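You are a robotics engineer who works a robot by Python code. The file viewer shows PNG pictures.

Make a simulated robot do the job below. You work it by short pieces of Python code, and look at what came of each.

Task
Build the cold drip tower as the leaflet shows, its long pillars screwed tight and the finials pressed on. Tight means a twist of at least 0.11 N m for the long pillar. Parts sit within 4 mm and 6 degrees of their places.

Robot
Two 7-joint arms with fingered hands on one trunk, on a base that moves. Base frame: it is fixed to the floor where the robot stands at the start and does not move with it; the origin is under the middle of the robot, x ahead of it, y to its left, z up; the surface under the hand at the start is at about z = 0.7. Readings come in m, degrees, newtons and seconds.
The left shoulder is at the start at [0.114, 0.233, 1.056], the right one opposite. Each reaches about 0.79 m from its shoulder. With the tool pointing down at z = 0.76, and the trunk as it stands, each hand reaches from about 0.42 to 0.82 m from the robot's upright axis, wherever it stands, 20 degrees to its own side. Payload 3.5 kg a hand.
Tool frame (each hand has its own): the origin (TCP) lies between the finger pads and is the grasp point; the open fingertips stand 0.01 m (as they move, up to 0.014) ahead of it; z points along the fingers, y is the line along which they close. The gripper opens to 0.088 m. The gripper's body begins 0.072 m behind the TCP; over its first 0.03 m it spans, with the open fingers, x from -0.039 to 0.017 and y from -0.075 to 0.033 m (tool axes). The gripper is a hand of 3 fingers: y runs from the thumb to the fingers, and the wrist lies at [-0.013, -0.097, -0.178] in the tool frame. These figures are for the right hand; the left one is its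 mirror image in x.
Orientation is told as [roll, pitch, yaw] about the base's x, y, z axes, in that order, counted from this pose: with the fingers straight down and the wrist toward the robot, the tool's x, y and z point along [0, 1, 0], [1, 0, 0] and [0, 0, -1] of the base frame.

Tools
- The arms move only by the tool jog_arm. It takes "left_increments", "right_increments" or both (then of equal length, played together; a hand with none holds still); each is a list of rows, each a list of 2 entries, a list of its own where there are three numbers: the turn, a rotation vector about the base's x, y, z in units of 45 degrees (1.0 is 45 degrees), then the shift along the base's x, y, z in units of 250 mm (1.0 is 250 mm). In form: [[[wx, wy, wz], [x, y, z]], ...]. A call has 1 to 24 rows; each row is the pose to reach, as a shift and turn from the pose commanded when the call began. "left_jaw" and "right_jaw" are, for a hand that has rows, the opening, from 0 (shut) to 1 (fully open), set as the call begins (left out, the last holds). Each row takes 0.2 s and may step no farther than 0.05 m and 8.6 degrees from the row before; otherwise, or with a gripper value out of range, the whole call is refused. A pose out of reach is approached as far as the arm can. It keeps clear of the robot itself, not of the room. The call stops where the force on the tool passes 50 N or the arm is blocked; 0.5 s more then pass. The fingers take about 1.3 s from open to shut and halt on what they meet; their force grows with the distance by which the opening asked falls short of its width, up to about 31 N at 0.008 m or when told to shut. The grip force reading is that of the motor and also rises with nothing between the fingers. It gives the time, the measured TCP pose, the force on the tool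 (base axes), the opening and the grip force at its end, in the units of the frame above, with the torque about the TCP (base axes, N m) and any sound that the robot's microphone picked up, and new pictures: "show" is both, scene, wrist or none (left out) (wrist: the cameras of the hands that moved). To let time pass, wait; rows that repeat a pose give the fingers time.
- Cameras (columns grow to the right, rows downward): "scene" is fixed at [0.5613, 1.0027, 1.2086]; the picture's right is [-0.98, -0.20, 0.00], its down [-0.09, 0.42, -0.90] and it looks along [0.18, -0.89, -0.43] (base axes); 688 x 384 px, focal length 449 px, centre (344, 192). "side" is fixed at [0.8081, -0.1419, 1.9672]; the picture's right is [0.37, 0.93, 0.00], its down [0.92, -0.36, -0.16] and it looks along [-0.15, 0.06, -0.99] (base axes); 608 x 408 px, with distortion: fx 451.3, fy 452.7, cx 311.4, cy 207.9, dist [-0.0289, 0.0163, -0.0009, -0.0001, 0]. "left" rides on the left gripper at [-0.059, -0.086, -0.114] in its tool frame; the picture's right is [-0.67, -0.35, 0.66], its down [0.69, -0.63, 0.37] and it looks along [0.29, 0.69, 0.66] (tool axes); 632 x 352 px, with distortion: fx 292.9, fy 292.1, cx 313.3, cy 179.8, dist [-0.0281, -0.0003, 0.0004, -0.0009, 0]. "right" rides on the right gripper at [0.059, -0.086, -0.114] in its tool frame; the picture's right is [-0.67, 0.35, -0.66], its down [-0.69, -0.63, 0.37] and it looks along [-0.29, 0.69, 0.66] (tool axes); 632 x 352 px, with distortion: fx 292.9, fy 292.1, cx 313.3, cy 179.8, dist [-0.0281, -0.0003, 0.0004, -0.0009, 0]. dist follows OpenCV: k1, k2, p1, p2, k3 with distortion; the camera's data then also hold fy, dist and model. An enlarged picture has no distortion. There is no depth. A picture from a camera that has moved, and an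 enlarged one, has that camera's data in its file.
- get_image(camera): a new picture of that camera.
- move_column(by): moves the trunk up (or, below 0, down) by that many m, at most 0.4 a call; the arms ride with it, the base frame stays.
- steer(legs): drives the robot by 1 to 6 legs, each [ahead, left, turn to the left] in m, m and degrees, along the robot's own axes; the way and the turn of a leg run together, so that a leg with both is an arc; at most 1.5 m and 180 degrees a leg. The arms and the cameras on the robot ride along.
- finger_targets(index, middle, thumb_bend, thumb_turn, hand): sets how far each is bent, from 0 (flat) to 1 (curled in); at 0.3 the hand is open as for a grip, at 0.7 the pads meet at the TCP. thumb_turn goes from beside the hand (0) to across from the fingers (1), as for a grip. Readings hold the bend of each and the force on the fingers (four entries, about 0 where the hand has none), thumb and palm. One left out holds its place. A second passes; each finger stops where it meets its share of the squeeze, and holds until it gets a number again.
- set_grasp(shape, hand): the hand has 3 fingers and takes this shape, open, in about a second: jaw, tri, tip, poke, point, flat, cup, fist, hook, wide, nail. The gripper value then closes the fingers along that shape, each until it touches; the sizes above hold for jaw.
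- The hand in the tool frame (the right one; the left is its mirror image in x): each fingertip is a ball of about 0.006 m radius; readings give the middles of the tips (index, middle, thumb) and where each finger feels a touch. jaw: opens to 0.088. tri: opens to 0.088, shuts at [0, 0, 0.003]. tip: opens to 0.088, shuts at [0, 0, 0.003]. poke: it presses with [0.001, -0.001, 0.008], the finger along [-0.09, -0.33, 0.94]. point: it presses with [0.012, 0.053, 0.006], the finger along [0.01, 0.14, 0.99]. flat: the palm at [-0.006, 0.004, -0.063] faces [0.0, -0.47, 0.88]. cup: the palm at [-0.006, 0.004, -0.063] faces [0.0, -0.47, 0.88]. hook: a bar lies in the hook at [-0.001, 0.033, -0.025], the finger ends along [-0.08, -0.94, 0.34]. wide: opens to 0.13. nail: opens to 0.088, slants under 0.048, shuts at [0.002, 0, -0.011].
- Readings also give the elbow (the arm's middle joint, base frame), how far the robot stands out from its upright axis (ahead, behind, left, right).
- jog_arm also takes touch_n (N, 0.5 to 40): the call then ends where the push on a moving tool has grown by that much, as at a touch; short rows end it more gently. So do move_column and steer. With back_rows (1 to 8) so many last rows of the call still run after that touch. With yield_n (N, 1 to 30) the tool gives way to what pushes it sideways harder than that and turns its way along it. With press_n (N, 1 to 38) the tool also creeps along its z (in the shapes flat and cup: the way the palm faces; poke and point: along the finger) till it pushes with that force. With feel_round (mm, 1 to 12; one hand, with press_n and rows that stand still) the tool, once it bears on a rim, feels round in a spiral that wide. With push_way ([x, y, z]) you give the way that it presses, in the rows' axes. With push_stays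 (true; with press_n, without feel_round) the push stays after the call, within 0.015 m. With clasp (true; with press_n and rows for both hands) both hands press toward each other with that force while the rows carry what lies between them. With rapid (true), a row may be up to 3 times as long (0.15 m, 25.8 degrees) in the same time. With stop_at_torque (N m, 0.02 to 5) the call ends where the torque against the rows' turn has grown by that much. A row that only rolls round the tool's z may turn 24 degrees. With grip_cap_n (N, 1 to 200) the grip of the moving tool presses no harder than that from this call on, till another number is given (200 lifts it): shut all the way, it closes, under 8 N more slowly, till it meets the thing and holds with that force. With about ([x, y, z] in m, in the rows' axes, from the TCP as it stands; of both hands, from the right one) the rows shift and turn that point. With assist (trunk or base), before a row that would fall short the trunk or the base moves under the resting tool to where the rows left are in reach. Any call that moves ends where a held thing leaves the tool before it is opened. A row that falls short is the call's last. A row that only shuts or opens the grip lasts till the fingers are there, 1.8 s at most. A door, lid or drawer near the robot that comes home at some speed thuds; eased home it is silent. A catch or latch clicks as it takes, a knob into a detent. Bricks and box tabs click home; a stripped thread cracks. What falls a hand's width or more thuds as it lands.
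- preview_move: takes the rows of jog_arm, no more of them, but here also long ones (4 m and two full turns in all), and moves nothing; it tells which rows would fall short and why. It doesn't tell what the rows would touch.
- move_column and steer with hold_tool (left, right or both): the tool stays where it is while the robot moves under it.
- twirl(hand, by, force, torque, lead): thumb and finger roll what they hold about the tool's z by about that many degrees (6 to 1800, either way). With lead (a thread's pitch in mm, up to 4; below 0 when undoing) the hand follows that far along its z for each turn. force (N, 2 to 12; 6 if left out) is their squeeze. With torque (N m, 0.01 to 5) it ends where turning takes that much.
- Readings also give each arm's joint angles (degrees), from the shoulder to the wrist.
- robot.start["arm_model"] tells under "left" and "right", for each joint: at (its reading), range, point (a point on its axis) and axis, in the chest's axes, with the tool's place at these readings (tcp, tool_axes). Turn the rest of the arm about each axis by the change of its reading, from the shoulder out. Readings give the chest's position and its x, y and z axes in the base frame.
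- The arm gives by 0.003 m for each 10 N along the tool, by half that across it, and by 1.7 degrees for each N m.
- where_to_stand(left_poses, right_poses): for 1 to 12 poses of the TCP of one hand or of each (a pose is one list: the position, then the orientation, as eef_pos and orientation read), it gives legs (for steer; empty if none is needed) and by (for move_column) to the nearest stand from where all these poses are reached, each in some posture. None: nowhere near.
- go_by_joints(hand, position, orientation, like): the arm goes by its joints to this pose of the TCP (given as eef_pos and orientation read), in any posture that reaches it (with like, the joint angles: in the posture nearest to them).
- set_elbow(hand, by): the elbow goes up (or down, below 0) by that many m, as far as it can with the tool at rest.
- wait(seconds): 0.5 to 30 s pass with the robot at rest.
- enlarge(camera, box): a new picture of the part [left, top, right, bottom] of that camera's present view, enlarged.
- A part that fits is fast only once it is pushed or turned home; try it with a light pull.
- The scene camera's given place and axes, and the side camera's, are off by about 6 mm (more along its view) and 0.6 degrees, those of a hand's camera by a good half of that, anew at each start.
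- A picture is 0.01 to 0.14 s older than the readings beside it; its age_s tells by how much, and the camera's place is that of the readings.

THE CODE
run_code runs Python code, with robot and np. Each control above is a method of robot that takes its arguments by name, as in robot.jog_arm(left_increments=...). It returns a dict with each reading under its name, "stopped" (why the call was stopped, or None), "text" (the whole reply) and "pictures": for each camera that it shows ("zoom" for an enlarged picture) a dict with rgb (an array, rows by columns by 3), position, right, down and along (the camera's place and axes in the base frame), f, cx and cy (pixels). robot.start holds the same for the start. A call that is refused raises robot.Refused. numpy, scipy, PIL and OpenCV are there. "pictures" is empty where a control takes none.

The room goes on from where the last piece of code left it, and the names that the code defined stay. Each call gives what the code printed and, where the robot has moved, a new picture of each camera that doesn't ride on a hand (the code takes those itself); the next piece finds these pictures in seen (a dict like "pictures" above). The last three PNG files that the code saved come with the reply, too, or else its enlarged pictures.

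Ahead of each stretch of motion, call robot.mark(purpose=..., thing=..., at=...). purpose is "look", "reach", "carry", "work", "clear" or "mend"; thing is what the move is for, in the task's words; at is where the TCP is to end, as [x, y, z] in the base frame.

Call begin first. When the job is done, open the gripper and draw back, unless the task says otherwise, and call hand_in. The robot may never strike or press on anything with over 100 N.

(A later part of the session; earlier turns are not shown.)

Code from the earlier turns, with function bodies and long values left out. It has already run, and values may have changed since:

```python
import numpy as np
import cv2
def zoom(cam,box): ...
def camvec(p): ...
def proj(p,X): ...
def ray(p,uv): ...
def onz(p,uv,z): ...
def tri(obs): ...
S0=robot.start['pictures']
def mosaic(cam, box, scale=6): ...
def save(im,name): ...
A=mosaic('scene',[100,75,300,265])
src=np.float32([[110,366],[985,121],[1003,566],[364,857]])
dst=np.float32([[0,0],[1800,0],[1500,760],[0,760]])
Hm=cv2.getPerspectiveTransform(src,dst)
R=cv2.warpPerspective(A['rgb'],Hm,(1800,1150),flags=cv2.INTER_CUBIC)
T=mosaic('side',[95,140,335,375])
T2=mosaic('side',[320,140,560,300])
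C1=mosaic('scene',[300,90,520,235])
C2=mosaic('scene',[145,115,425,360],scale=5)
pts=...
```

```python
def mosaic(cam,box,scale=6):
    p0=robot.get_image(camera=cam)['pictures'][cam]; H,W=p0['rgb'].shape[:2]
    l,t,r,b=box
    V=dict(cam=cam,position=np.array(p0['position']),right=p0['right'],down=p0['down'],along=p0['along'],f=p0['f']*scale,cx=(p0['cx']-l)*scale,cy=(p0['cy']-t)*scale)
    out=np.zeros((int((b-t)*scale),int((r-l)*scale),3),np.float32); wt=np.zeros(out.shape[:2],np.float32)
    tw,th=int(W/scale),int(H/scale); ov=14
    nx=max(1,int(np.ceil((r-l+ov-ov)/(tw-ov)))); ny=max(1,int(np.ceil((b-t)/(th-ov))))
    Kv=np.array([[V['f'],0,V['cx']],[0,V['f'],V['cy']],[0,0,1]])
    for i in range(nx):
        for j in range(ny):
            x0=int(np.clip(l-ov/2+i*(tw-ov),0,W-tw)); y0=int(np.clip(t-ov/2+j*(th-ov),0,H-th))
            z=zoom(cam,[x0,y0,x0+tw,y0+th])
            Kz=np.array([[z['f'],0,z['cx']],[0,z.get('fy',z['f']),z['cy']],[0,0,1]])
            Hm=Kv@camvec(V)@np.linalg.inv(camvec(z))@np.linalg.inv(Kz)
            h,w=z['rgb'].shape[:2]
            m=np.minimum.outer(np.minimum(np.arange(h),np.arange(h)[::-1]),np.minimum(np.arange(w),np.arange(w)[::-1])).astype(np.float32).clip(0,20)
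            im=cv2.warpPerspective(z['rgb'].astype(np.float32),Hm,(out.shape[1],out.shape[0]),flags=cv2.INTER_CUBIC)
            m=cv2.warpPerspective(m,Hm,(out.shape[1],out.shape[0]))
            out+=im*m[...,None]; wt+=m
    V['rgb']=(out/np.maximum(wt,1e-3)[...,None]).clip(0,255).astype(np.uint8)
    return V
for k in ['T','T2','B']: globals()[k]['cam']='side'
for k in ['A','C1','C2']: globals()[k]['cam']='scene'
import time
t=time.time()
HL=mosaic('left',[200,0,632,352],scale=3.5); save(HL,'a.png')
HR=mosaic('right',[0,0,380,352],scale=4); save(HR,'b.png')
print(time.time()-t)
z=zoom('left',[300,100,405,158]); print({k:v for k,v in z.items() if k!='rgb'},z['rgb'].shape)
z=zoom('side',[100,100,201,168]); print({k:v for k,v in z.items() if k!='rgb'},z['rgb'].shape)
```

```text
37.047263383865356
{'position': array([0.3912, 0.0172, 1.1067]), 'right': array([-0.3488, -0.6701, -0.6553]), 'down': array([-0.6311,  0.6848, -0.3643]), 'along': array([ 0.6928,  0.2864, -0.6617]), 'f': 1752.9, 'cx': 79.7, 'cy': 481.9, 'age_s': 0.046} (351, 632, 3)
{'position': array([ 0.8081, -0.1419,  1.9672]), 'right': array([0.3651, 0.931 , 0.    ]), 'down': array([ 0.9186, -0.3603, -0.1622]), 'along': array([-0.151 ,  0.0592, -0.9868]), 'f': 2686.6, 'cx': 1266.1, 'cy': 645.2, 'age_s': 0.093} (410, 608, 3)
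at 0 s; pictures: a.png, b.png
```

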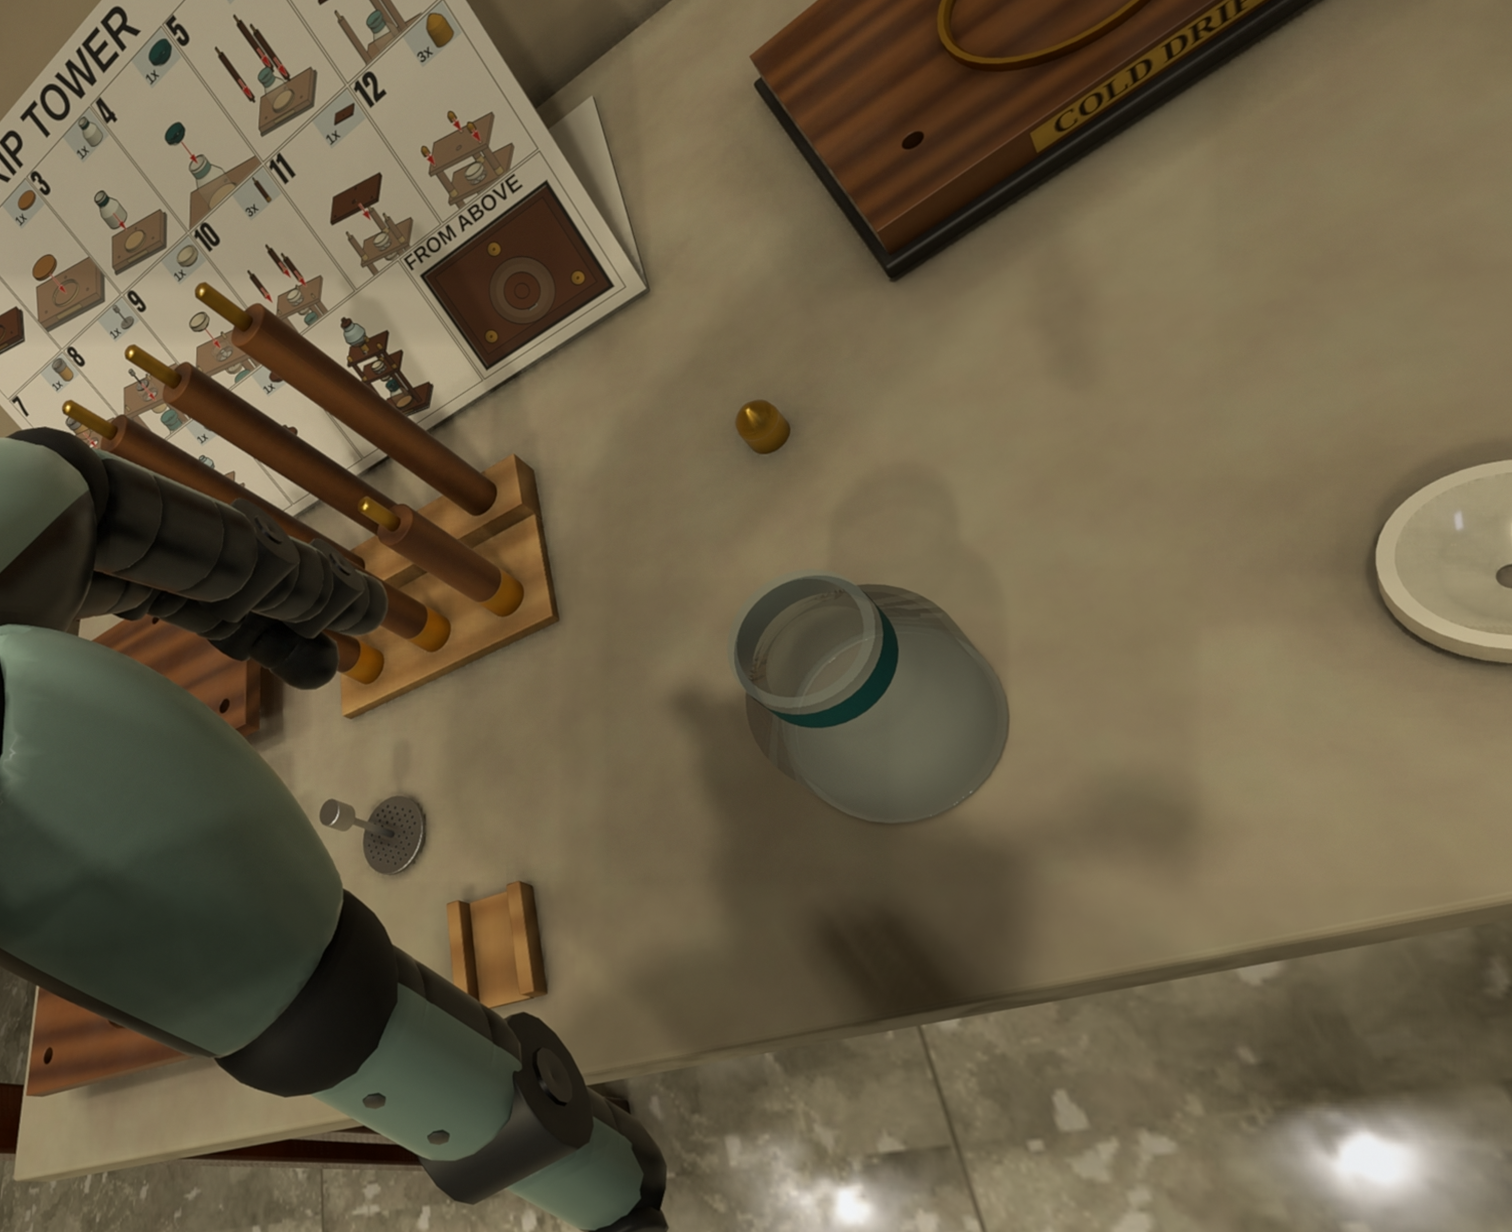

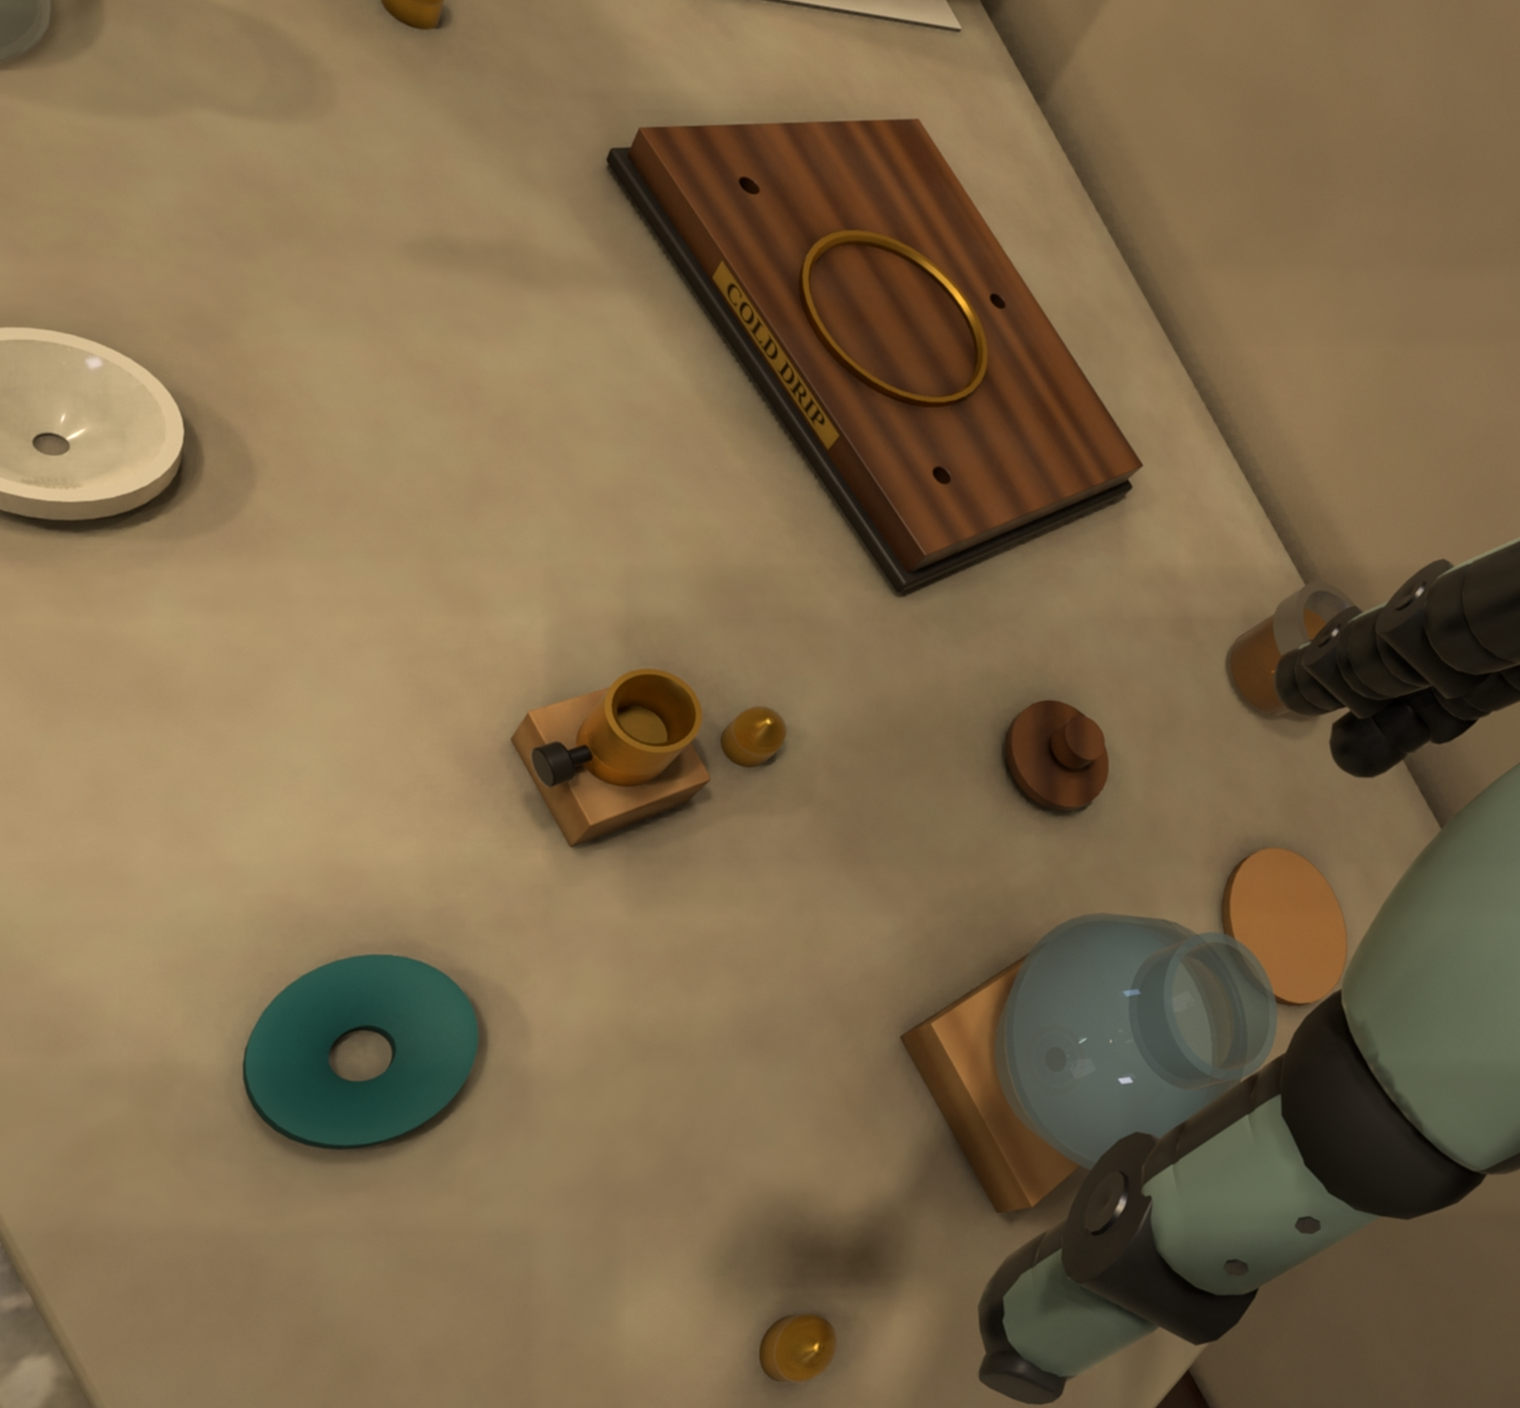

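```python
import datetime; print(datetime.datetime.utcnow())
from scipy.spatial.transform import Rotation as Rot
R0=np.array([[0,1,0],[1,0,0],[0,0,-1.]]).T
def Rof(o): return Rot.from_euler('xyz',o,degrees=True).as_matrix()@R0
def oof(R): return Rot.from_matrix(R@R0.T).as_euler('xyz',degrees=True)
st=robot.start
def tips(s,h): return np.array(s[h+'_eef_pos'])+np.array(s[h+'_fingertips'])@Rof(s[h+'_orientation']).T
def draw(V,P,r=None,col=(255,0,0)):
    im=V['rgb'].copy() if isinstance(V,dict) else V
    for X in np.atleast_2d(P):
        u=proj(V,X)[0]
        rr=3 if r is None else r*V['f']/np.dot(X-V['position'],V['along'])
        cv2.circle(im,(int(u[0]*8),int(u[1]*8)),int(rr*8),col,1,cv2.LINE_AA,3)
    return im
for h in ['left','right']:
    print(h,tips(st,h)); print(proj(S0['scene'],tips(st,h)),proj(S0['side'],tips(st,h)))
F1=zoom('scene',[425,50,540,114]); F2=zoom('scene',[440,0,555,64]);F3=zoom('side',[310,75,411,143]);F4=zoom('side',[90,115,191,183])
allt=np.vstack([tips(st,'left'),tips(st,'right')])
save(np.vstack([draw(F1,allt,.006),draw(F2,allt,.006)]),'a.png')
save(np.vstack([draw(F3,allt,.006),draw(F4,allt,.006)]),'b.png')
save(np.hstack([draw(HL,allt,.006)[400:1232,0:800],draw(HR,allt,.006)[576:1408,800:]]),'c.png')
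```

```text
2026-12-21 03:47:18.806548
left [[0.52608816 0.07201049 0.99212216]
 [0.52660993 0.08610678 0.99049669]
 [0.42649823 0.0769857  0.99308762]]
[[453.88001276  97.29017745]
 [453.6289892   99.72899361]
 [505.64135479  99.81431831]] [[354.02821198 128.76381845]
 [359.8114237  127.03057496]
 [339.54579831  88.98297977]]
right [[ 0.45609342 -0.3805      1.02973106]
 [ 0.45778852 -0.3933      1.02832514]
 [ 0.35819472 -0.3856      1.0302728 ]]
[[478.1139064   48.38971381]
 [477.16657482  48.27351666]
 [513.90088149  48.91956246]] [[147.82851618 167.91749252]
 [142.65564554 170.92897381]
 [131.72781697 127.87772792]]
Traceback (most recent call last):
  File "code7", line 21, in <module>
    save(np.hstack([draw(HL,allt,.006)[400:1232,0:800],draw(HR,allt,.006)[576:1408,800:]]),'c.png')
                    ~~~~^^^^^^^^^^^^^^
  File "code7", line 13, in draw
    cv2.circle(im,(int(u[0]*8),int(u[1]*8)),int(rr*8),col,1,cv2.LINE_AA,3)
    ~~~~~~~~~~^^^^^^^^^^^^^^^^^^^^^^^^^^^^^^^^^^^^^^^^^^^^^^^^^^^^^^^^^^^^
cv2.error: OpenCV(4.12.0) /io/opencv/modules/imgproc/src/drawing.cpp:1912: error: (-215:Assertion failed) radius >= 0 && thickness <= MAX_THICKNESS && 0 <= shift && shift <= XY_SHIFT in function 'circle'
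at 0 s; pictures: a.png, b.png
```

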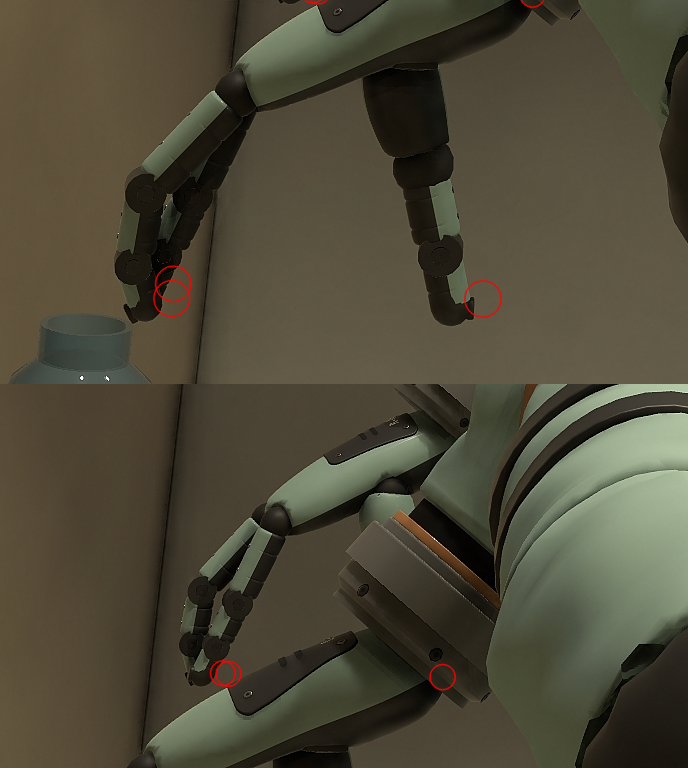

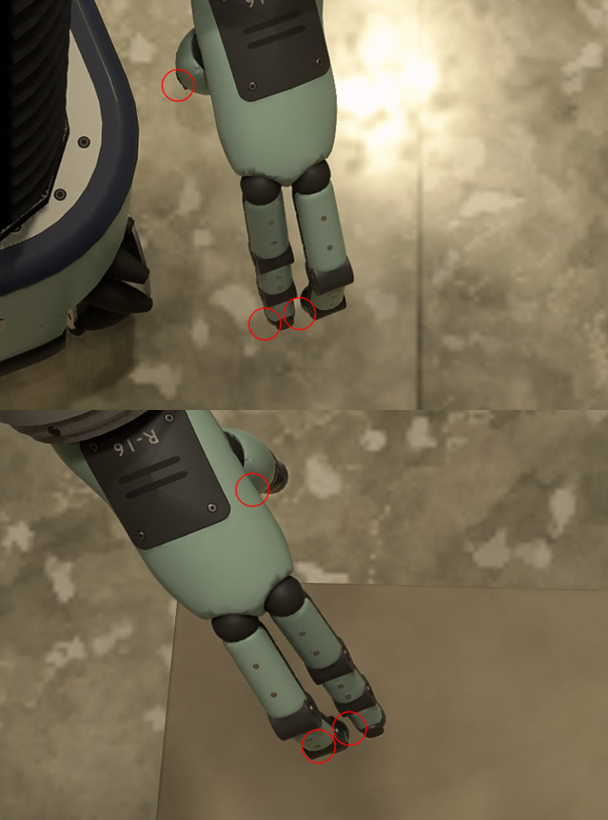

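```python
from scipy.optimize import least_squares
def draw(V,P,r=None,col=(255,0,0),im=None):
    im=V['rgb'].copy() if im is None else im
    for X in np.atleast_2d(P):
        d=np.dot(X-V['position'],V['along'])
        if d<0.02: continue
        u=proj(V,X)[0]
        if np.abs(u).max()>1e4: continue
        rr=3 if r is None else r*V['f']/d
        cv2.circle(im,(int(u[0]*8),int(u[1]*8)),int(rr*8),col,1,cv2.LINE_AA,3)
    return im
save(np.hstack([draw(HL,allt,.006)[400:1232,0:800],draw(HR,allt,.006)[576:1408,800:]]),'c.png')
for F,c in [(F1,'scene'),(F2,'scene'),(F3,'side'),(F4,'side')]: F['cam']=c
obs={k:list(v) for k,v in pts.items()}
obs['hR']+=[(HR,(941.5,475))]; obs['hL']+=[(HR,(749,185.5)),(HL,(913,140))]; obs['hB']+=[(HR,(997.5,301))]
obs['hL']+=[(C2,(1033.5,256.5))]
obs['bFL']=[(T,(1318,687)),(C1,(347,494)),(HR,(639,128)),(HL,(884,230))]
obs['bFR']=[(T,(835,725)),(C1,(534,349)),(HR,(925,557))]
obs['bBR']=[(T,(856,1097)),(C1,(258,301)),(HR,(1143,465))]
obs['bBL']=[(T,(1347,1057)),(HR,(919,119)),(HL,(750,57))]
obs['lidknob']+=[(HR,(1084,738))]
obs['valvetop']+=[(HR,(653,710))]
obs['globetop']+=[(HR,(1220,1006))]
obs['cork']+=[(HR,(1288,926))]
obs['carafe']+=[(HL,(809,643))]
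obs['sieve']+=[(HL,(333,812))]
obs['L1']+=[(HL,(202,289))]; obs['L2']+=[(HL,(131,351))]; obs['L3']+=[(HL,(68,406))]; obs['S1']+=[(HL,(366,504))]
obs['t1']+=[(HL,(224,706))]
obs['m2']+=[(HL,(48,1055))]
obs['rackFR']=[(T2,(411,496)),(C2,(998,519)),(C1,(268,773)),(HL,(554,617))]
obs['vb1']=[(T,(825,344)),(HR,(528,714)),(C1,(858,420))]
obs['dishhole']=[(T,(1110.5,209.5)),(HR,(51,443))]
del obs['f1'],obs['f2'],obs['f3']
CAL={c:np.zeros(6) for c in ['scene','side','left','right']}
def fix(V,cal=None):
    cal=CAL if cal is None else cal
    d=cal[V['cam']]; Rc=camvec(V)
    u,s,vt=np.linalg.svd(Rc); Rc=u@vt
    W={k:v for k,v in V.items()}
    W['position']=np.array(V['position'])+Rc.T@d[:3]
    Rn=Rot.from_rotvec(d[3:]).as_matrix().T@Rc
    W['right'],W['down'],W['along']=Rn
    W['raw']=V
    return W
known=[(tips(st,'left')[2],F1,(451,306),2),(tips(st,'left')[1],F1,(143,305),2),(tips(st,'right')[0],F2,(201,674-384),3),
 (tips(st,'left')[0],F3,(281,315),4),(tips(st,'left')[1],F3,(317,303),4),(tips(st,'right')[0],F4,(367,720-410),4),(tips(st,'right')[1],F4,(334,737-410),4)]
groups=[['hR','hL','hB','bFL','bFR','bBR','bBL'],['m1','m2','m3','t1','t2','t3','t0','mc1','mc2','mc3','mc4','tc1','tc2','tc3','tc4'],['L1','L2','L3'],['S1','S2','S3']]
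def BA(obs,known,groups,verbose=True,extra=None):
    cams=list(CAL); names=list(obs)
    X0=np.array([tri([(fix(V),uv) for V,uv in obs[n]])[0] for n in names])
    def res(x,lab=None):
        cal={c:x[6*i:6*i+6] for i,c in enumerate(cams)}; X=dict(zip(names,x[24:].reshape(-1,3))); cache={}
        def fx(V):
            if id(V) not in cache: cache[id(V)]=fix(V,cal)
            return cache[id(V)]
        r=[]
        for n in names:
            for o in obs[n]:
                V,uv=o[:2]
                e=(proj(fx(V),X[n])[0]-uv); r+=list(e/V.get('sig',1.0))
                if lab is not None and np.linalg.norm(e)>2*V.get('sig',1.0): lab.append((n,V['cam'],e.round(1)))
        for P,V,uv,s in known:
            e=(proj(fx(V),P)[0]-uv); r+=list(e/s)
            if lab is not None: lab.append(('known',V['cam'],e.round(1)))
        for g in groups:
            z=np.array([X[n][2] for n in g]); r+=list((z-z.mean())/0.0002)
        for c in cams:
            k=1 if c in('scene','side') else .55
            r+=list(cal[c][:3]/(np.array([.004,.004,.007])*k))+list(cal[c][3:]/(np.radians(.45)*k))
        if extra: r+=list(extra(cal,X,fx))
        return np.array(r)
    s=least_squares(res,np.r_[np.concatenate([CAL[c] for c in cams]),X0.ravel()],loss='soft_l1',f_scale=1.5,x_scale=1e-3)
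    for i,c in enumerate(cams): CAL[c]=s.x[6*i:6*i+6].copy()
    lab=[];res(s.x,lab)
    if verbose:
        for l in lab: print(l)
        cov=np.linalg.inv(s.jac.T@s.jac); sd=np.sqrt(np.diag(cov))
        for i,c in enumerate(cams): print(c,(CAL[c][:3]*1e3).round(1),np.degrees(CAL[c][3:]).round(2),'sd',(sd[6*i:6*i+3]*1e3).round(1),np.degrees(sd[6*i+3:6*i+6]).round(2))
        print('sd first pt',sd[24:27]*1e3)
    return dict(zip(names,s.x[24:].reshape(-1,3)))
P=BA(obs,known,groups)
for k,v in P.items(): print(k,v.round(4))
```

```text
('hL', 'left', array([3.2, 0.7]))
('bFL', 'left', array([-1.7,  1.6]))
('bBL', 'left', array([ 1.4, -1.7]))
('vb1', 'side', array([-0. ,  3.2]))
('vb1', 'scene', array([ 2.7, -0.1]))
('known', 'scene', array([-0.6, -1.1]))
('known', 'scene', array([-1.3, -0.1]))
('known', 'scene', array([1.1, 1. ]))
('known', 'side', array([ 0.7, -3.1]))
('known', 'side', array([-0.4, -1.6]))
('known', 'side', array([-0.8, -1.3]))
('known', 'side', array([ 1.3, -0.4]))
scene [ 4.4 -5.6 -5.1] [-0.24  0.24  0.17] sd [1.9 1.3 2.8] [0.07 0.09 0.07]
side [ 0.5 -1.2  1.2] [-0.28 -0.38  0.03] sd [1.8 1.8 2.4] [0.09 0.09 0.09]
left [-4.3 -2.9  2.2] [-0.03  0.17  0.28] sd [1.5 1.2 0.8] [0.13 0.15 0.1 ]
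right [-0.4 -0.7 -2.4] [0.05 0.17 0.23] sd [1.2 1.2 1. ] [0.11 0.12 0.1 ]
sd first pt [0.97366299 1.01349365 1.00789095]
hR [ 0.7227 -0.3052  0.7319]
hL [ 0.7679 -0.156   0.7319]
hB [ 0.8427 -0.26    0.7318]
ring [ 0.7741 -0.2396  0.7357]
cork [ 0.6901 -0.589   0.7085]
lidknob [ 0.6652 -0.4327  0.7342]
cuptop [ 0.8129 -0.5054  0.7698]
globetop [ 0.5374 -0.5009  0.8336]
valvetop [ 0.5239 -0.2997  0.7618]
teal [ 0.4089 -0.3133  0.7202]
dish [ 0.4951 -0.1242  0.7211]
carafe [0.5791 0.0271 0.7947]
L1 [0.8222 0.0993 0.924 ]
L2 [0.8419 0.1452 0.924 ]
L3 [0.8611 0.1909 0.924 ]
S1 [0.7655 0.1234 0.8246]
S2 [0.7849 0.1694 0.8247]
S3 [0.8043 0.2154 0.8246]
sieve [0.7066 0.2509 0.7541]
m1 [0.6785 0.374  0.7393]
m2 [0.7393 0.5172 0.7394]
m3 [0.8025 0.4062 0.7394]
t1 [0.8438 0.3041 0.7394]
t2 [0.9044 0.4474 0.7394]
t3 [0.9679 0.336  0.7394]
t0 [0.9015 0.3641 0.7394]
mc1 [0.6528 0.3638 0.7394]
mc2 [0.7282 0.5438 0.7393]
mc3 [0.8566 0.4894 0.7393]
mc4 [0.781  0.3093 0.7393]
tc1 [0.8179 0.2937 0.7394]
tc2 [0.8936 0.4732 0.7394]
tc3 [1.0221 0.4191 0.7393]
tc4 [0.9465 0.2395 0.7393]
bFL [ 0.7435 -0.1162  0.7318]
bFR [ 0.6801 -0.3259  0.7318]
bBR [ 0.8376 -0.3727  0.7318]
bBL [ 0.9012 -0.163   0.7317]
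rackFR [0.7352 0.1099 0.71  ]
vb1 [ 0.5129 -0.2716  0.7257]
dishhole [ 0.4949 -0.1242  0.7049]
at 0 s; pictures: c.png
```

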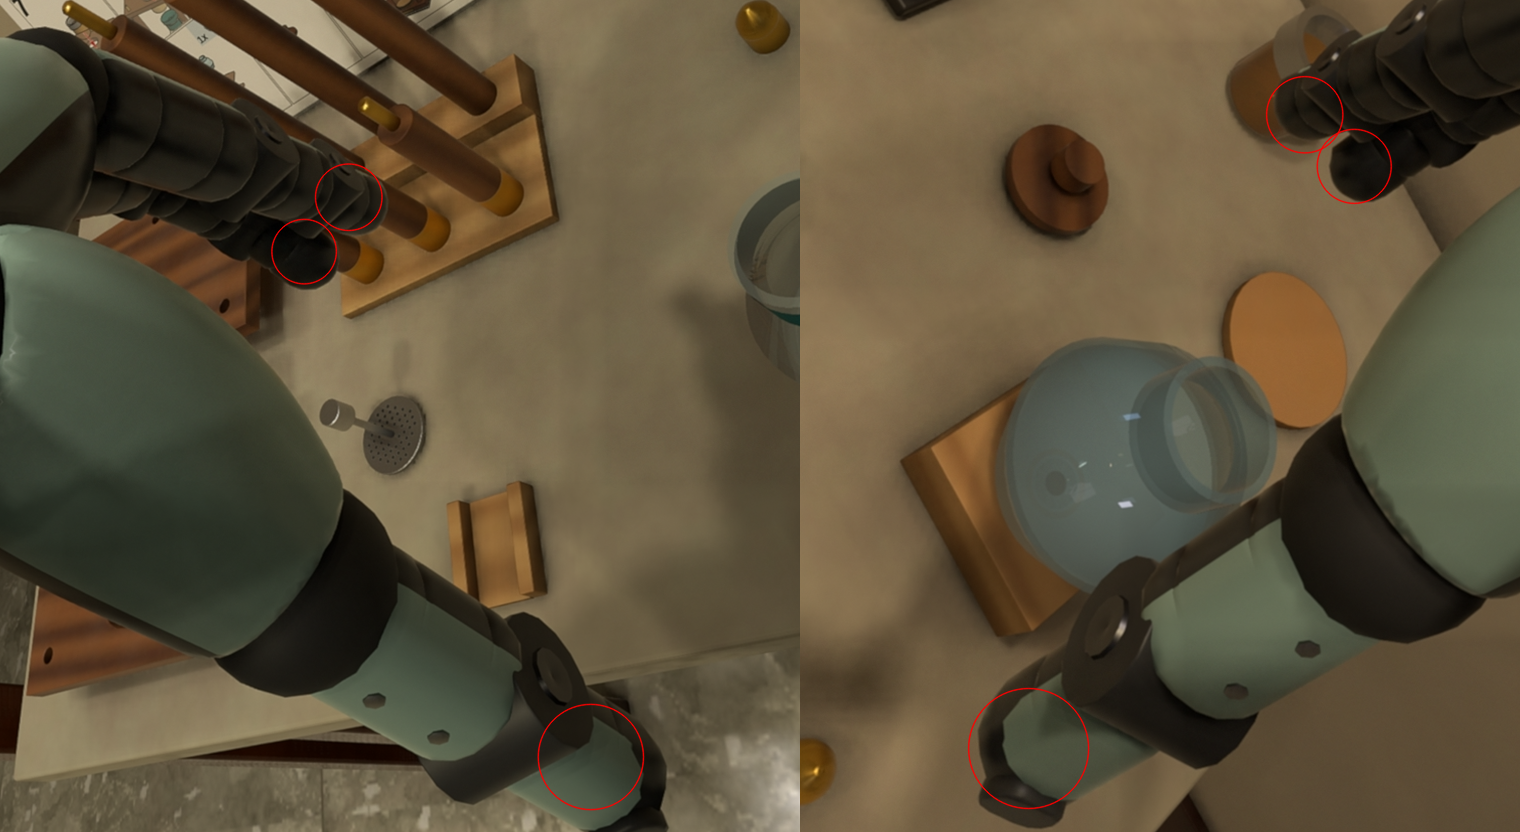

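```python
G1=zoom('left',[255,150,360,208]);G1['cam']='left'
G2=zoom('right',[280,150,385,208]);G2['cam']='right'
G3=zoom('left',[320,292,425,351]);G3['cam']='left'
G4=zoom('right',[215,292,320,351]);G4['cam']='right'
def br(im,g=.6): return ((im/255.)**g*255).astype(np.uint8)
im=np.vstack([np.hstack([draw(G,allt,.006,im=br(G['rgb']))[:340] for G in gg]) for gg in [(G1,G2),(G3,G4)]])
save(im,'c.png'); print(G1['rgb'].shape,G2['rgb'].shape)
for G in (G1,G2,G3,G4): print(proj(G,allt).round(1).tolist())
```

```text
(351, 632, 3) (351, 632, 3)
[[268.0, 124.7], [191.2, 218.0], [683.9, 1086.4], [-28429.5, 28076.4], [-26935.5, 26690.4], [-6311.1, 4745.4]]
[[-3839.9, -4535.8], [-4066.3, -4762.9], [-9977.0, -8558.3], [276.7, 137.0], [351.0, 214.5], [-137.8, 1088.4]]
[[-108.0, -701.4], [-181.3, -612.3], [288.7, 216.2], [-27485.9, 25965.1], [-26060.6, 24642.8], [-6384.6, 3706.9]]
[[-3304.4, -5191.2], [-3522.3, -5409.8], [-9210.1, -9062.1], [657.0, -694.6], [728.5, -620.0], [258.2, 221.0]]
at 0 s; pictures: c.png
```

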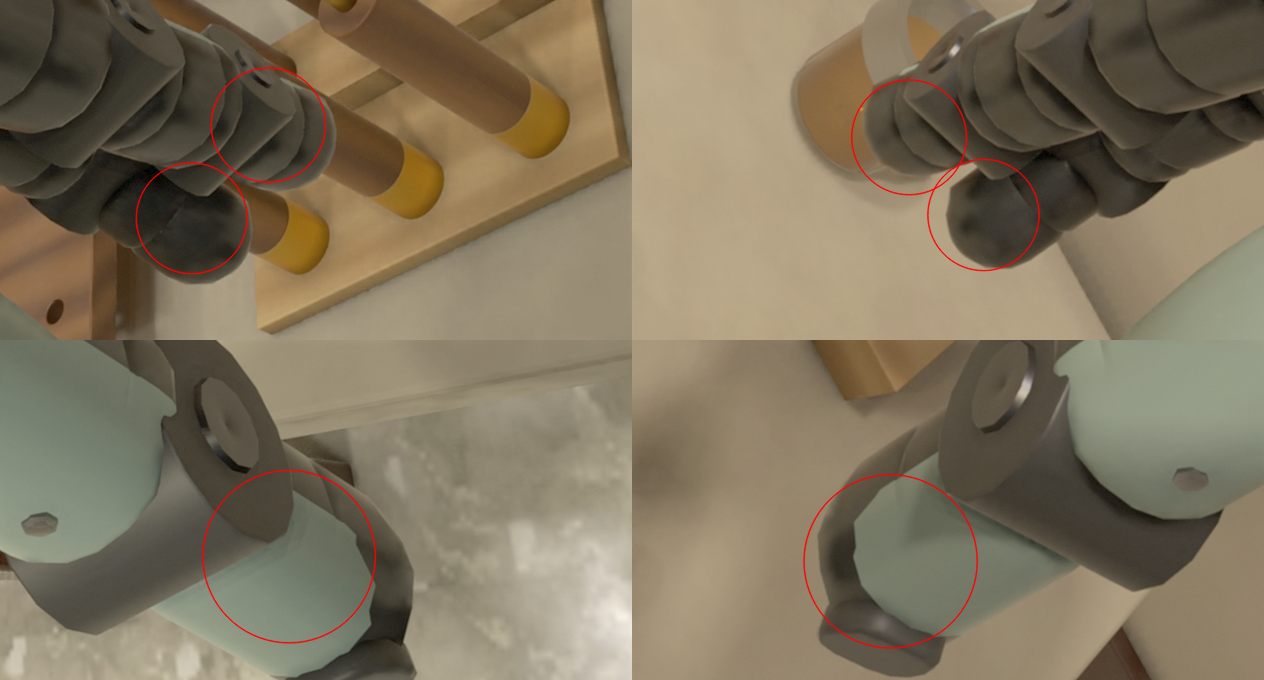

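```python
tl=tips(st,'left');tr=tips(st,'right')
known+=[(tl[0],G1,(285,139),6),(tl[1],G1,(201,233),6),(tl[2],G3,(336,252),10),(tr[0],G2,(283,128),6),(tr[1],G2,(364,218),6),(tr[2],G4,(264,212),10)]
del obs['vb1']
P=BA(obs,known,groups)
for k,v in P.items(): print(k,v.round(4))
from scipy.ndimage import map_coordinates, gaussian_filter
def circ(c,r,n=72,R=None):
    a=np.linspace(0,2*np.pi,n,endpoint=False); q=np.c_[np.cos(a),np.sin(a),0*a]*r
    return np.array(c)+(q if R is None else q@R.T)
def poly(V,Pts,im,col=(255,0,0),closed=True):
    u=proj(V,Pts)
    if np.abs(u).max()<2e4: cv2.polylines(im,[(u*8).astype(np.int32)],closed,col,1,cv2.LINE_AA,3)
    return im
def wid(V,uv1,uv2,c):
    # diameter of a vertical round thing near c from 2 silhouette pixels
    V=fix(V); d1=ray(V,uv1); d2=ray(V,uv2); o=V['position']
    out=[]
    for d in (d1,d2):
        n=np.array([-d[1],d[0]]); n/=np.linalg.norm(n); out.append(np.dot(np.array(c[:2])-o[:2],n))
    return abs(out[0]-out[1]),(out[0]+out[1])/2
def hgt(V,uv,c,r=0):
    # z at which the ray passes the axis c (r>0: front surface)
    V=fix(V); d=ray(V,uv); o=V['position']; t=(np.dot(np.array(c[:2])-o[:2],d[:2])/np.linalg.norm(d[:2])-r)/np.linalg.norm(d[:2]); return o[2]+t*d[2]
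print('cork',wid(C1,(495,240),(633,242),P['cork']),hgt(C1,(563,260),P['cork'],.042),hgt(C1,(563,269),P['cork'],.042))
print('ring',wid(C1,(233,387),(425,387),P['ring']),wid(C1,(240,387),(418,387),P['ring']))
print('carafe',wid(C1,(637,518),(765,518),P['carafe']),wid(C1,(648,518),(756,518),P['carafe']),wid(C1,(588,715),(789,718),P['carafe']),hgt(C1,(686,776),P['carafe'],.039),hgt(C1,(592,622),P['carafe']),hgt(C1,(635,567),P['carafe']))
print('teal',wid(C1,(1015,420),(1127,425),P['teal']),hgt(C1,(1069,456),P['teal'],.026))
print('dish',wid(C1,(833,552),(967,555),P['dish']),hgt(C1,(897,603),P['dish'],.028))
print('cup',wid(C1,(293,170),(394,170),P['cuptop']),wid(C1,(298,250),(388,250),P['cuptop']),hgt(C1,(344,212),P['cuptop'],.028),hgt(C1,(343,291),P['cuptop'],.02))
print('globe',wid(C1,(790,88),(882,88),P['globetop']),wid(C1,(741,195),(914,203),P['globetop']),hgt(C1,(741,195),P['globetop']),hgt(C1,(789,119),P['globetop']),hgt(C1,(750,150),P['globetop']))
print('valve',wid(C1,(815,331),(875,333),P['valvetop']),hgt(C1,(838,405),P['valvetop'],.014))
print('lid',wid(C1,(563,285),(603,285),P['lidknob']),wid(C1,(533,320),(630,320),P['lidknob']),hgt(C1,(583,308),P['lidknob'],.01),hgt(C1,(533,317),P['lidknob']),hgt(C1,(533,326),P['lidknob']))
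print('L1',wid(C2,(783,120),(833,120),P['L1']),wid(C2,(798,85),(816,85),P['L1']),hgt(C2,(808,116),P['L1']),hgt(C2,(672,567),P['L3'],.011))
print('S1',wid(C2,(900,345),(950,345),P['S1']),hgt(C2,(925,344),P['S1']),hgt(C2,(927,538),P['S1'],.011))
print('sieve',wid(C2,(982,598),(1017,598),P['sieve']),wid(C2,(947,702),(1051,702),P['sieve']),hgt(C2,(999,633),P['sieve'],.007),hgt(C2,(999,700),P['sieve']))
print('plate thick',hgt(C2,(727,1181),P['mc2']),hgt(C2,(308,952),P['tc2']), 'base',hgt(C1,(347,529),P['bFL']),hgt(C1,(351,557),P['bFL'],.005))
for a,b in [('hR','hL'),('hR','hB'),('hL','hB'),('m1','m2'),('m1','m3'),('m2','m3'),('t1','t2'),('mc1','mc2'),('mc2','mc3'),('bFL','bFR'),('bFR','bBR')]:
    d=P[b]-P[a]; print(a,b,np.linalg.norm(d).round(4),np.degrees(np.arctan2(d[1],d[0])).round(2))
```

```text
('hL', 'left', array([3.3, 0.6]))
('carafe', 'scene', array([1.6, 2.1]))
('carafe', 'left', array([-1.2, -2.6]))
('bFL', 'left', array([-1.7,  1.4]))
('known', 'scene', array([-0.9, -2.3]))
('known', 'scene', array([-2.2, -1.6]))
('known', 'scene', array([ 1.2, -0.7]))
('known', 'side', array([ 2.2, -2.8]))
('known', 'side', array([ 1.2, -1.3]))
('known', 'side', array([-1.5, -0.9]))
('known', 'side', array([ 0.6, -0. ]))
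('known', 'left', array([1.6, 1.1]))
('known', 'left', array([7.6, 1.6]))
('known', 'left', array([-5.2,  4.4]))
('known', 'right', array([-2. ,  8.8]))
('known', 'right', array([-9.3, -4.5]))
('known', 'right', array([11.5, -2. ]))
scene [ 5.4 -5.7 -3.2] [-0.26  0.23  0.13] sd [1.8 1.3 2.4] [0.06 0.08 0.07]
side [ 0.8 -1.3  3. ] [-0.27 -0.42  0.01] sd [1.7 1.8 1.9] [0.09 0.09 0.08]
left [-2.2 -1.3  2.5] [0.1  0.05 0.24] sd [0.6 0.6 0.7] [0.11 0.11 0.09]
right [-1.1  0.4 -1.5] [0.11 0.15 0.22] sd [0.6 0.6 0.9] [0.11 0.1  0.09]
sd first pt [0.87129283 0.7503351  0.91677155]
hR [ 0.7221 -0.3052  0.7313]
hL [ 0.7672 -0.1561  0.7313]
hB [ 0.8419 -0.2599  0.7312]
ring [ 0.7733 -0.2396  0.7351]
cork [ 0.6896 -0.5887  0.7079]
lidknob [ 0.6646 -0.4326  0.7336]
cuptop [ 0.8122 -0.5052  0.7691]
globetop [ 0.537  -0.5007  0.8329]
valvetop [ 0.5235 -0.2999  0.7612]
teal [ 0.4086 -0.3134  0.7199]
dish [ 0.4946 -0.1244  0.7208]
carafe [0.5784 0.0267 0.794 ]
L1 [0.8213 0.0991 0.9233]
L2 [0.841  0.1449 0.9233]
L3 [0.8601 0.1906 0.9234]
S1 [0.7646 0.123  0.8241]
S2 [0.784  0.1689 0.8241]
S3 [0.8033 0.2149 0.8241]
sieve [0.7057 0.2502 0.7538]
m1 [0.6777 0.3731 0.739 ]
m2 [0.7383 0.5161 0.739 ]
m3 [0.8014 0.4053 0.739 ]
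t1 [0.8428 0.3035 0.7391]
t2 [0.9031 0.4465 0.739 ]
t3 [0.9666 0.3354 0.739 ]
t0 [0.9003 0.3634 0.739 ]
mc1 [0.6519 0.3629 0.739 ]
mc2 [0.7272 0.5427 0.7389]
mc3 [0.8555 0.4885 0.7389]
mc4 [0.78   0.3087 0.7389]
tc1 [0.8168 0.293  0.739 ]
tc2 [0.8924 0.4724 0.739 ]
tc3 [1.0207 0.4184 0.7389]
tc4 [0.9453 0.239  0.7389]
bFL [ 0.7427 -0.1164  0.7313]
bFR [ 0.6795 -0.3259  0.7312]
bBR [ 0.8368 -0.3726  0.7312]
bBL [ 0.9003 -0.163   0.7312]
rackFR [0.7344 0.1095 0.7097]
dishhole [ 0.4944 -0.1246  0.7042]
cork (np.float64(0.08391381578107504), np.float64(0.00023904207487707163)) 0.707861240263159 0.7022484754308447
ring (np.float64(0.09558428035002467), np.float64(0.00012491505153554294)) (np.float64(0.08862353280201316), np.float64(0.00013142738227929496))
carafe (np.float64(0.04897717042185011), np.float64(-0.0009864263153088124)) (np.float64(0.04132229001909769), np.float64(-0.000572778865767419)) (np.float64(0.07969856163983988), np.float64(-0.00012534863767043117)) 0.7018380284678546 0.7473911491153813 0.7722459131097141
teal (np.float64(0.05380170326823805), np.float64(0.00017816117373729845)) 0.7081314629131866
dish (np.float64(0.05780524603658277), np.float64(-0.00012012431762047082)) 0.7087370816365984
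cup (np.float64(0.058820359058201904), np.float64(-0.0002395423977879646)) (np.float64(0.05311608867927836), np.float64(7.057798508305901e-05)) 0.7511908727406911 0.7007167502574333
globe (np.float64(0.049714985210720306), np.float64(0.0007220865201418517)) (np.float64(0.09555494724594804), np.float64(0.0014997958609922792)) 0.7680099844415378 0.8128857613325704 0.7942351709349822
valve (np.float64(0.029203445477806737), np.float64(-2.535254588802334e-05)) 0.7269548803853179
lid (np.float64(0.02203185625619407), np.float64(0.00010301932575241396)) (np.float64(0.05373402627630498), np.float64(0.00025294132052767343)) 0.7216123637552991 0.7118686546369443 0.7065647360798711
L1 (np.float64(0.021815856078154533), np.float64(-0.00012371472843596132)) (np.float64(0.007799225539068588), np.float64(1.178375205015958e-05)) 0.89607072650791 0.7228821425840389
S1 (np.float64(0.022080803710776087), np.float64(-0.00010271654242433037)) 0.8021953011266522 0.7101576521976216
sieve (np.float64(0.013873807183036074), np.float64(2.5925683430363944e-05)) (np.float64(0.04219238640703163), np.float64(-0.00015244839647078623)) 0.7419541716809201 0.7057643314738706
plate thick 0.728829984888798 0.7277563833856417 base 0.7138664401530982 0.7020434186774327
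hR hL 0.1558 73.17
hR hB 0.1281 20.69
hL hB 0.1279 -54.25
m1 m2 0.1553 67.03
m1 m3 0.1279 14.59
m2 m3 0.1275 -60.31
t1 t2 0.1553 67.13
mc1 mc2 0.1949 67.28
mc2 mc3 0.1392 -22.9
bFL bFR 0.2188 -106.79
bFR bBR 0.1641 -16.53
at 0 s; pictures: none, as the robot has not moved
```

```python
ZT=0.7015
a=np.radians(-22.85); U=np.array([np.cos(a),np.sin(a),0]); Vv=np.array([-np.sin(a),np.cos(a),0])
def uv_(X): return np.array([np.dot(X,U),np.dot(X,Vv),X[2]]).round(4)
for V,u in [(T,(260,22)),(T,(1440,47)),(T2,(1372,82)),(T,(17,1341))]: print(uv_(onz(fix(V),u,ZT)))
for k in ['ring','cork','cuptop','lidknob','globetop','valvetop','teal','dish','carafe','L1','L3','S1','sieve','m3','t3','mc1','tc1']: print(k,uv_(P[k]))
D1=mosaic('side',[190,0,400,160],scale=4); save(D1,'a.png')
D2=mosaic('scene',[460,100,688,384],scale=3); save(D2,'b.png')
D3=mosaic('scene',[150,225,370,360],scale=6); save(br(D3['rgb'],.5),'c.png')
```

```text
[ 0.4202 -0.3387  0.7015]
[0.4191 0.2331 0.7015]
[0.4218 0.8479 0.7015]
[ 1.0356 -0.3949  0.7015]
ring [0.8057 0.0795 0.7351]
cork [ 0.8641 -0.2747  0.7079]
cuptop [ 0.9446 -0.1501  0.7691]
lidknob [ 0.7804 -0.1406  0.7336]
globetop [ 0.6893 -0.2529  0.8329]
valvetop [ 0.5988 -0.0731  0.7612]
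teal [ 0.4982 -0.1301  0.7199]
dish [0.5041 0.0774 0.7208]
carafe [0.5226 0.2492 0.794 ]
L1 [0.7184 0.4102 0.9233]
L3 [0.7186 0.5096 0.9234]
S1 [0.6568 0.4102 0.8241]
sieve [0.5532 0.5046 0.7538]
m3 [0.5811 0.6847 0.739 ]
t3 [0.7605 0.6844 0.739 ]
mc1 [0.4598 0.5876 0.739 ]
tc1 [0.6389 0.5872 0.739 ]
at 0 s; pictures: a.png, b.png, c.png
```

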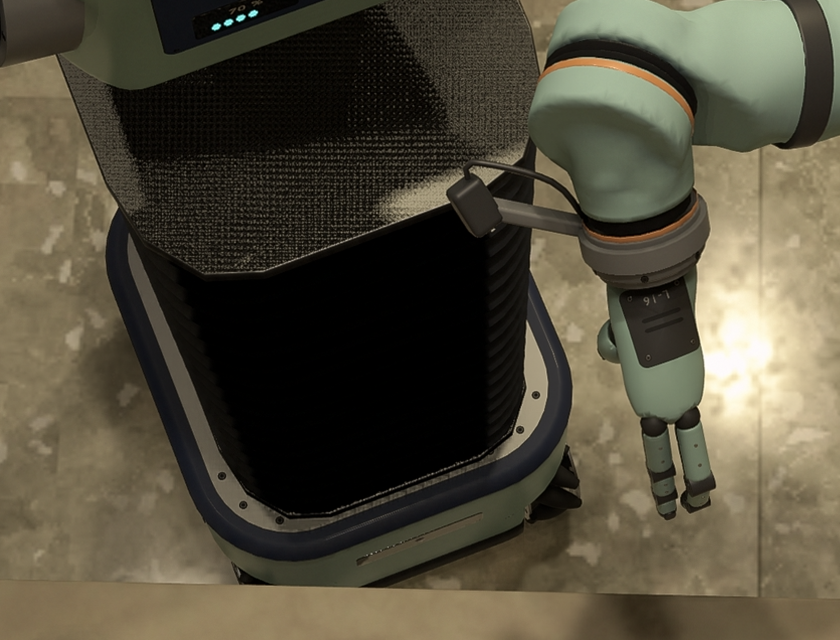

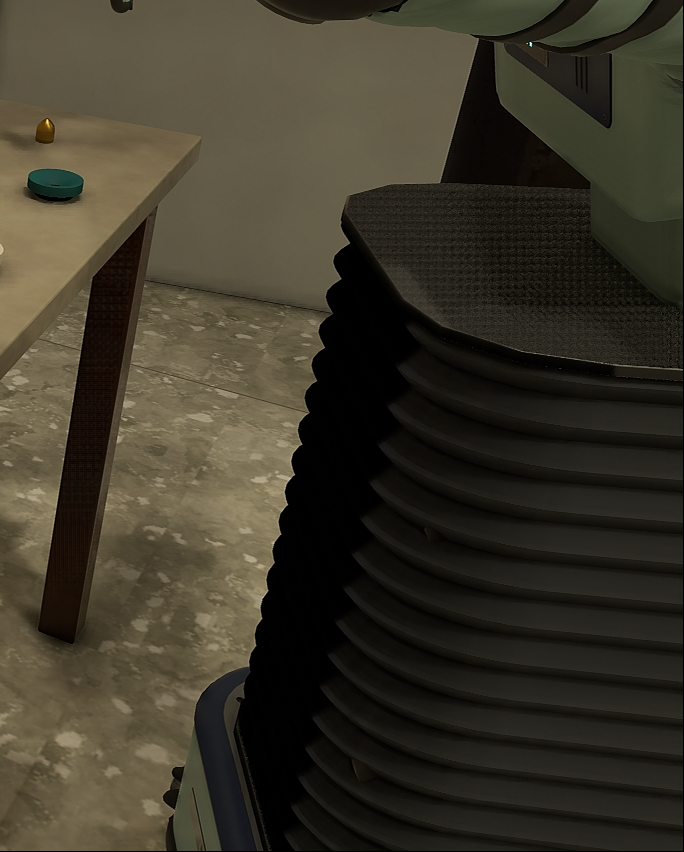

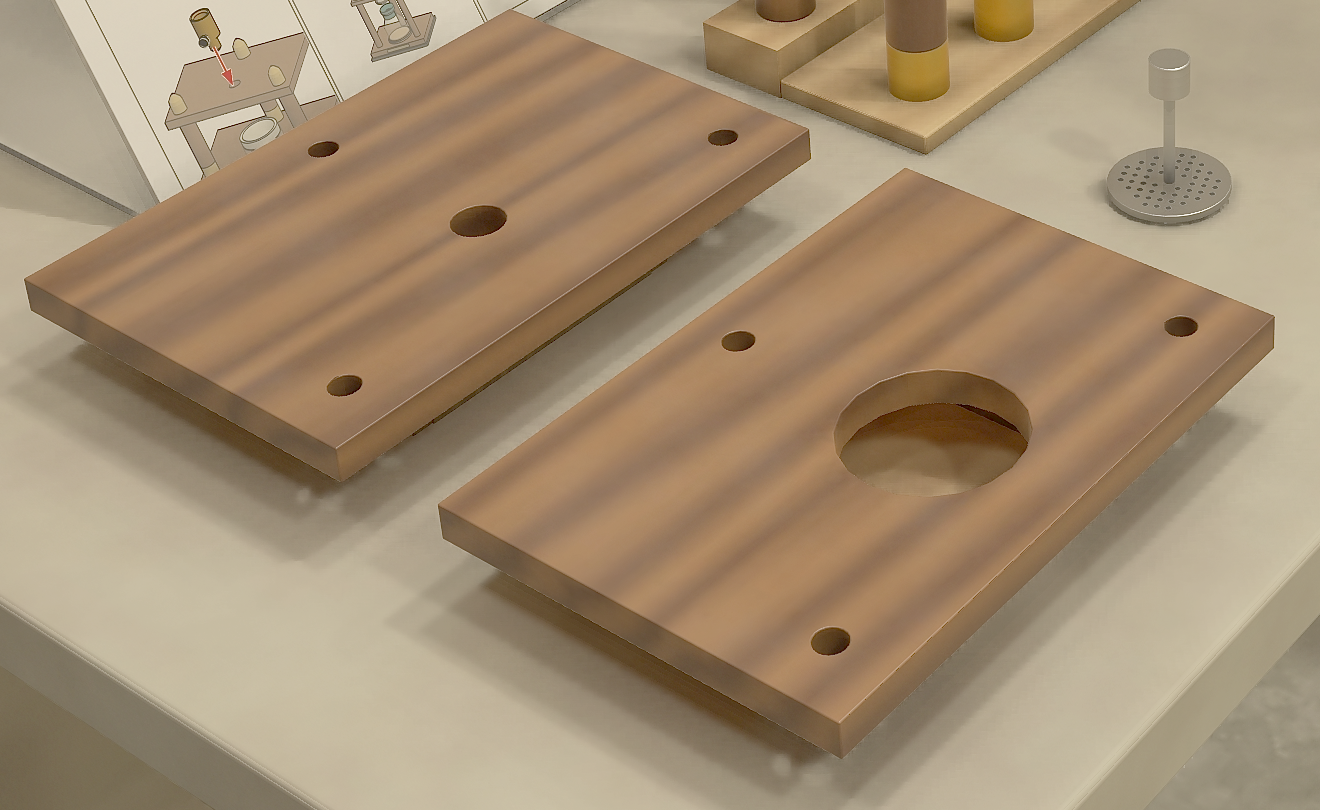

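```python
print(tri([(fix(D1),(270,270)),(fix(D2),(342,222))]), tri([(fix(D1),(205,277)),(fix(D2),(350,196))]))
YT=-22.85; YB=-16.75
def pose(p,z,yaw,roll=0,pitch=0): return [float(p[0]),float(p[1]),float(z),roll,pitch,yaw]
UB=np.array([np.cos(np.radians(YB)),np.sin(np.radians(YB)),0]); VB=np.array([-UB[1],UB[0],0])
Rp=[pose(P['cork'],.71,-25),pose(P['ring'],.745,0),pose(P['teal'],.715,0),pose(P['cuptop'],.76,-15),pose(P['ring'],.93,0),pose(P['dish'],.715,30),pose(P['valvetop'],.75,0),pose(P['globetop'],.82,-20),pose(P['ring'],1.19,0),pose(P['lidknob'],.73,-15),pose([.41,-.476],.715,-30)]
Lp=[pose(P['carafe'],.78,-40),pose(P['ring'],.82,-40),pose(P['L1'],.88,-23),pose(P['hB'],.89,-35),pose(P['hR'],.89,-45),pose(P['m3']-U*.015,.735,YT),pose(P['ring']+UB*.06,.95,YB),pose(P['t3']-U*.02,.735,YT),pose(P['ring']+UB*.05,1.06,YB),pose(P['sieve'],.748,-23),pose(P['hB'],1.03,-35)]
for kw in [dict(left_poses=Lp,right_poses=Rp),dict(left_poses=Lp),dict(right_poses=Rp)]:
    t=time.time()
    try: r=robot.where_to_stand(**kw); print(r['text'],time.time()-t)
    except Exception as e: print(e)
```

```text
(array([ 0.20931481, -0.07598924,  0.7895104 ]), [0.0023617564379507716, 0.0023617564379508653]) (array([ 0.19682197, -0.11948713,  0.79444077]), [0.0006110241809477186, 0.0006110241809478739])
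legs: None
by: None 0.42623448371887207
legs: [[0.225, 0.15, 0.0], [0.0, 0.0, -60.0]]
by: 0.1 0.32062435150146484
legs: [[0.15, -0.075, 0.0], [0.0, 0.0, 15.0]]
by: 0.1 0.3947904109954834
at 0 s; pictures: scene, side
```

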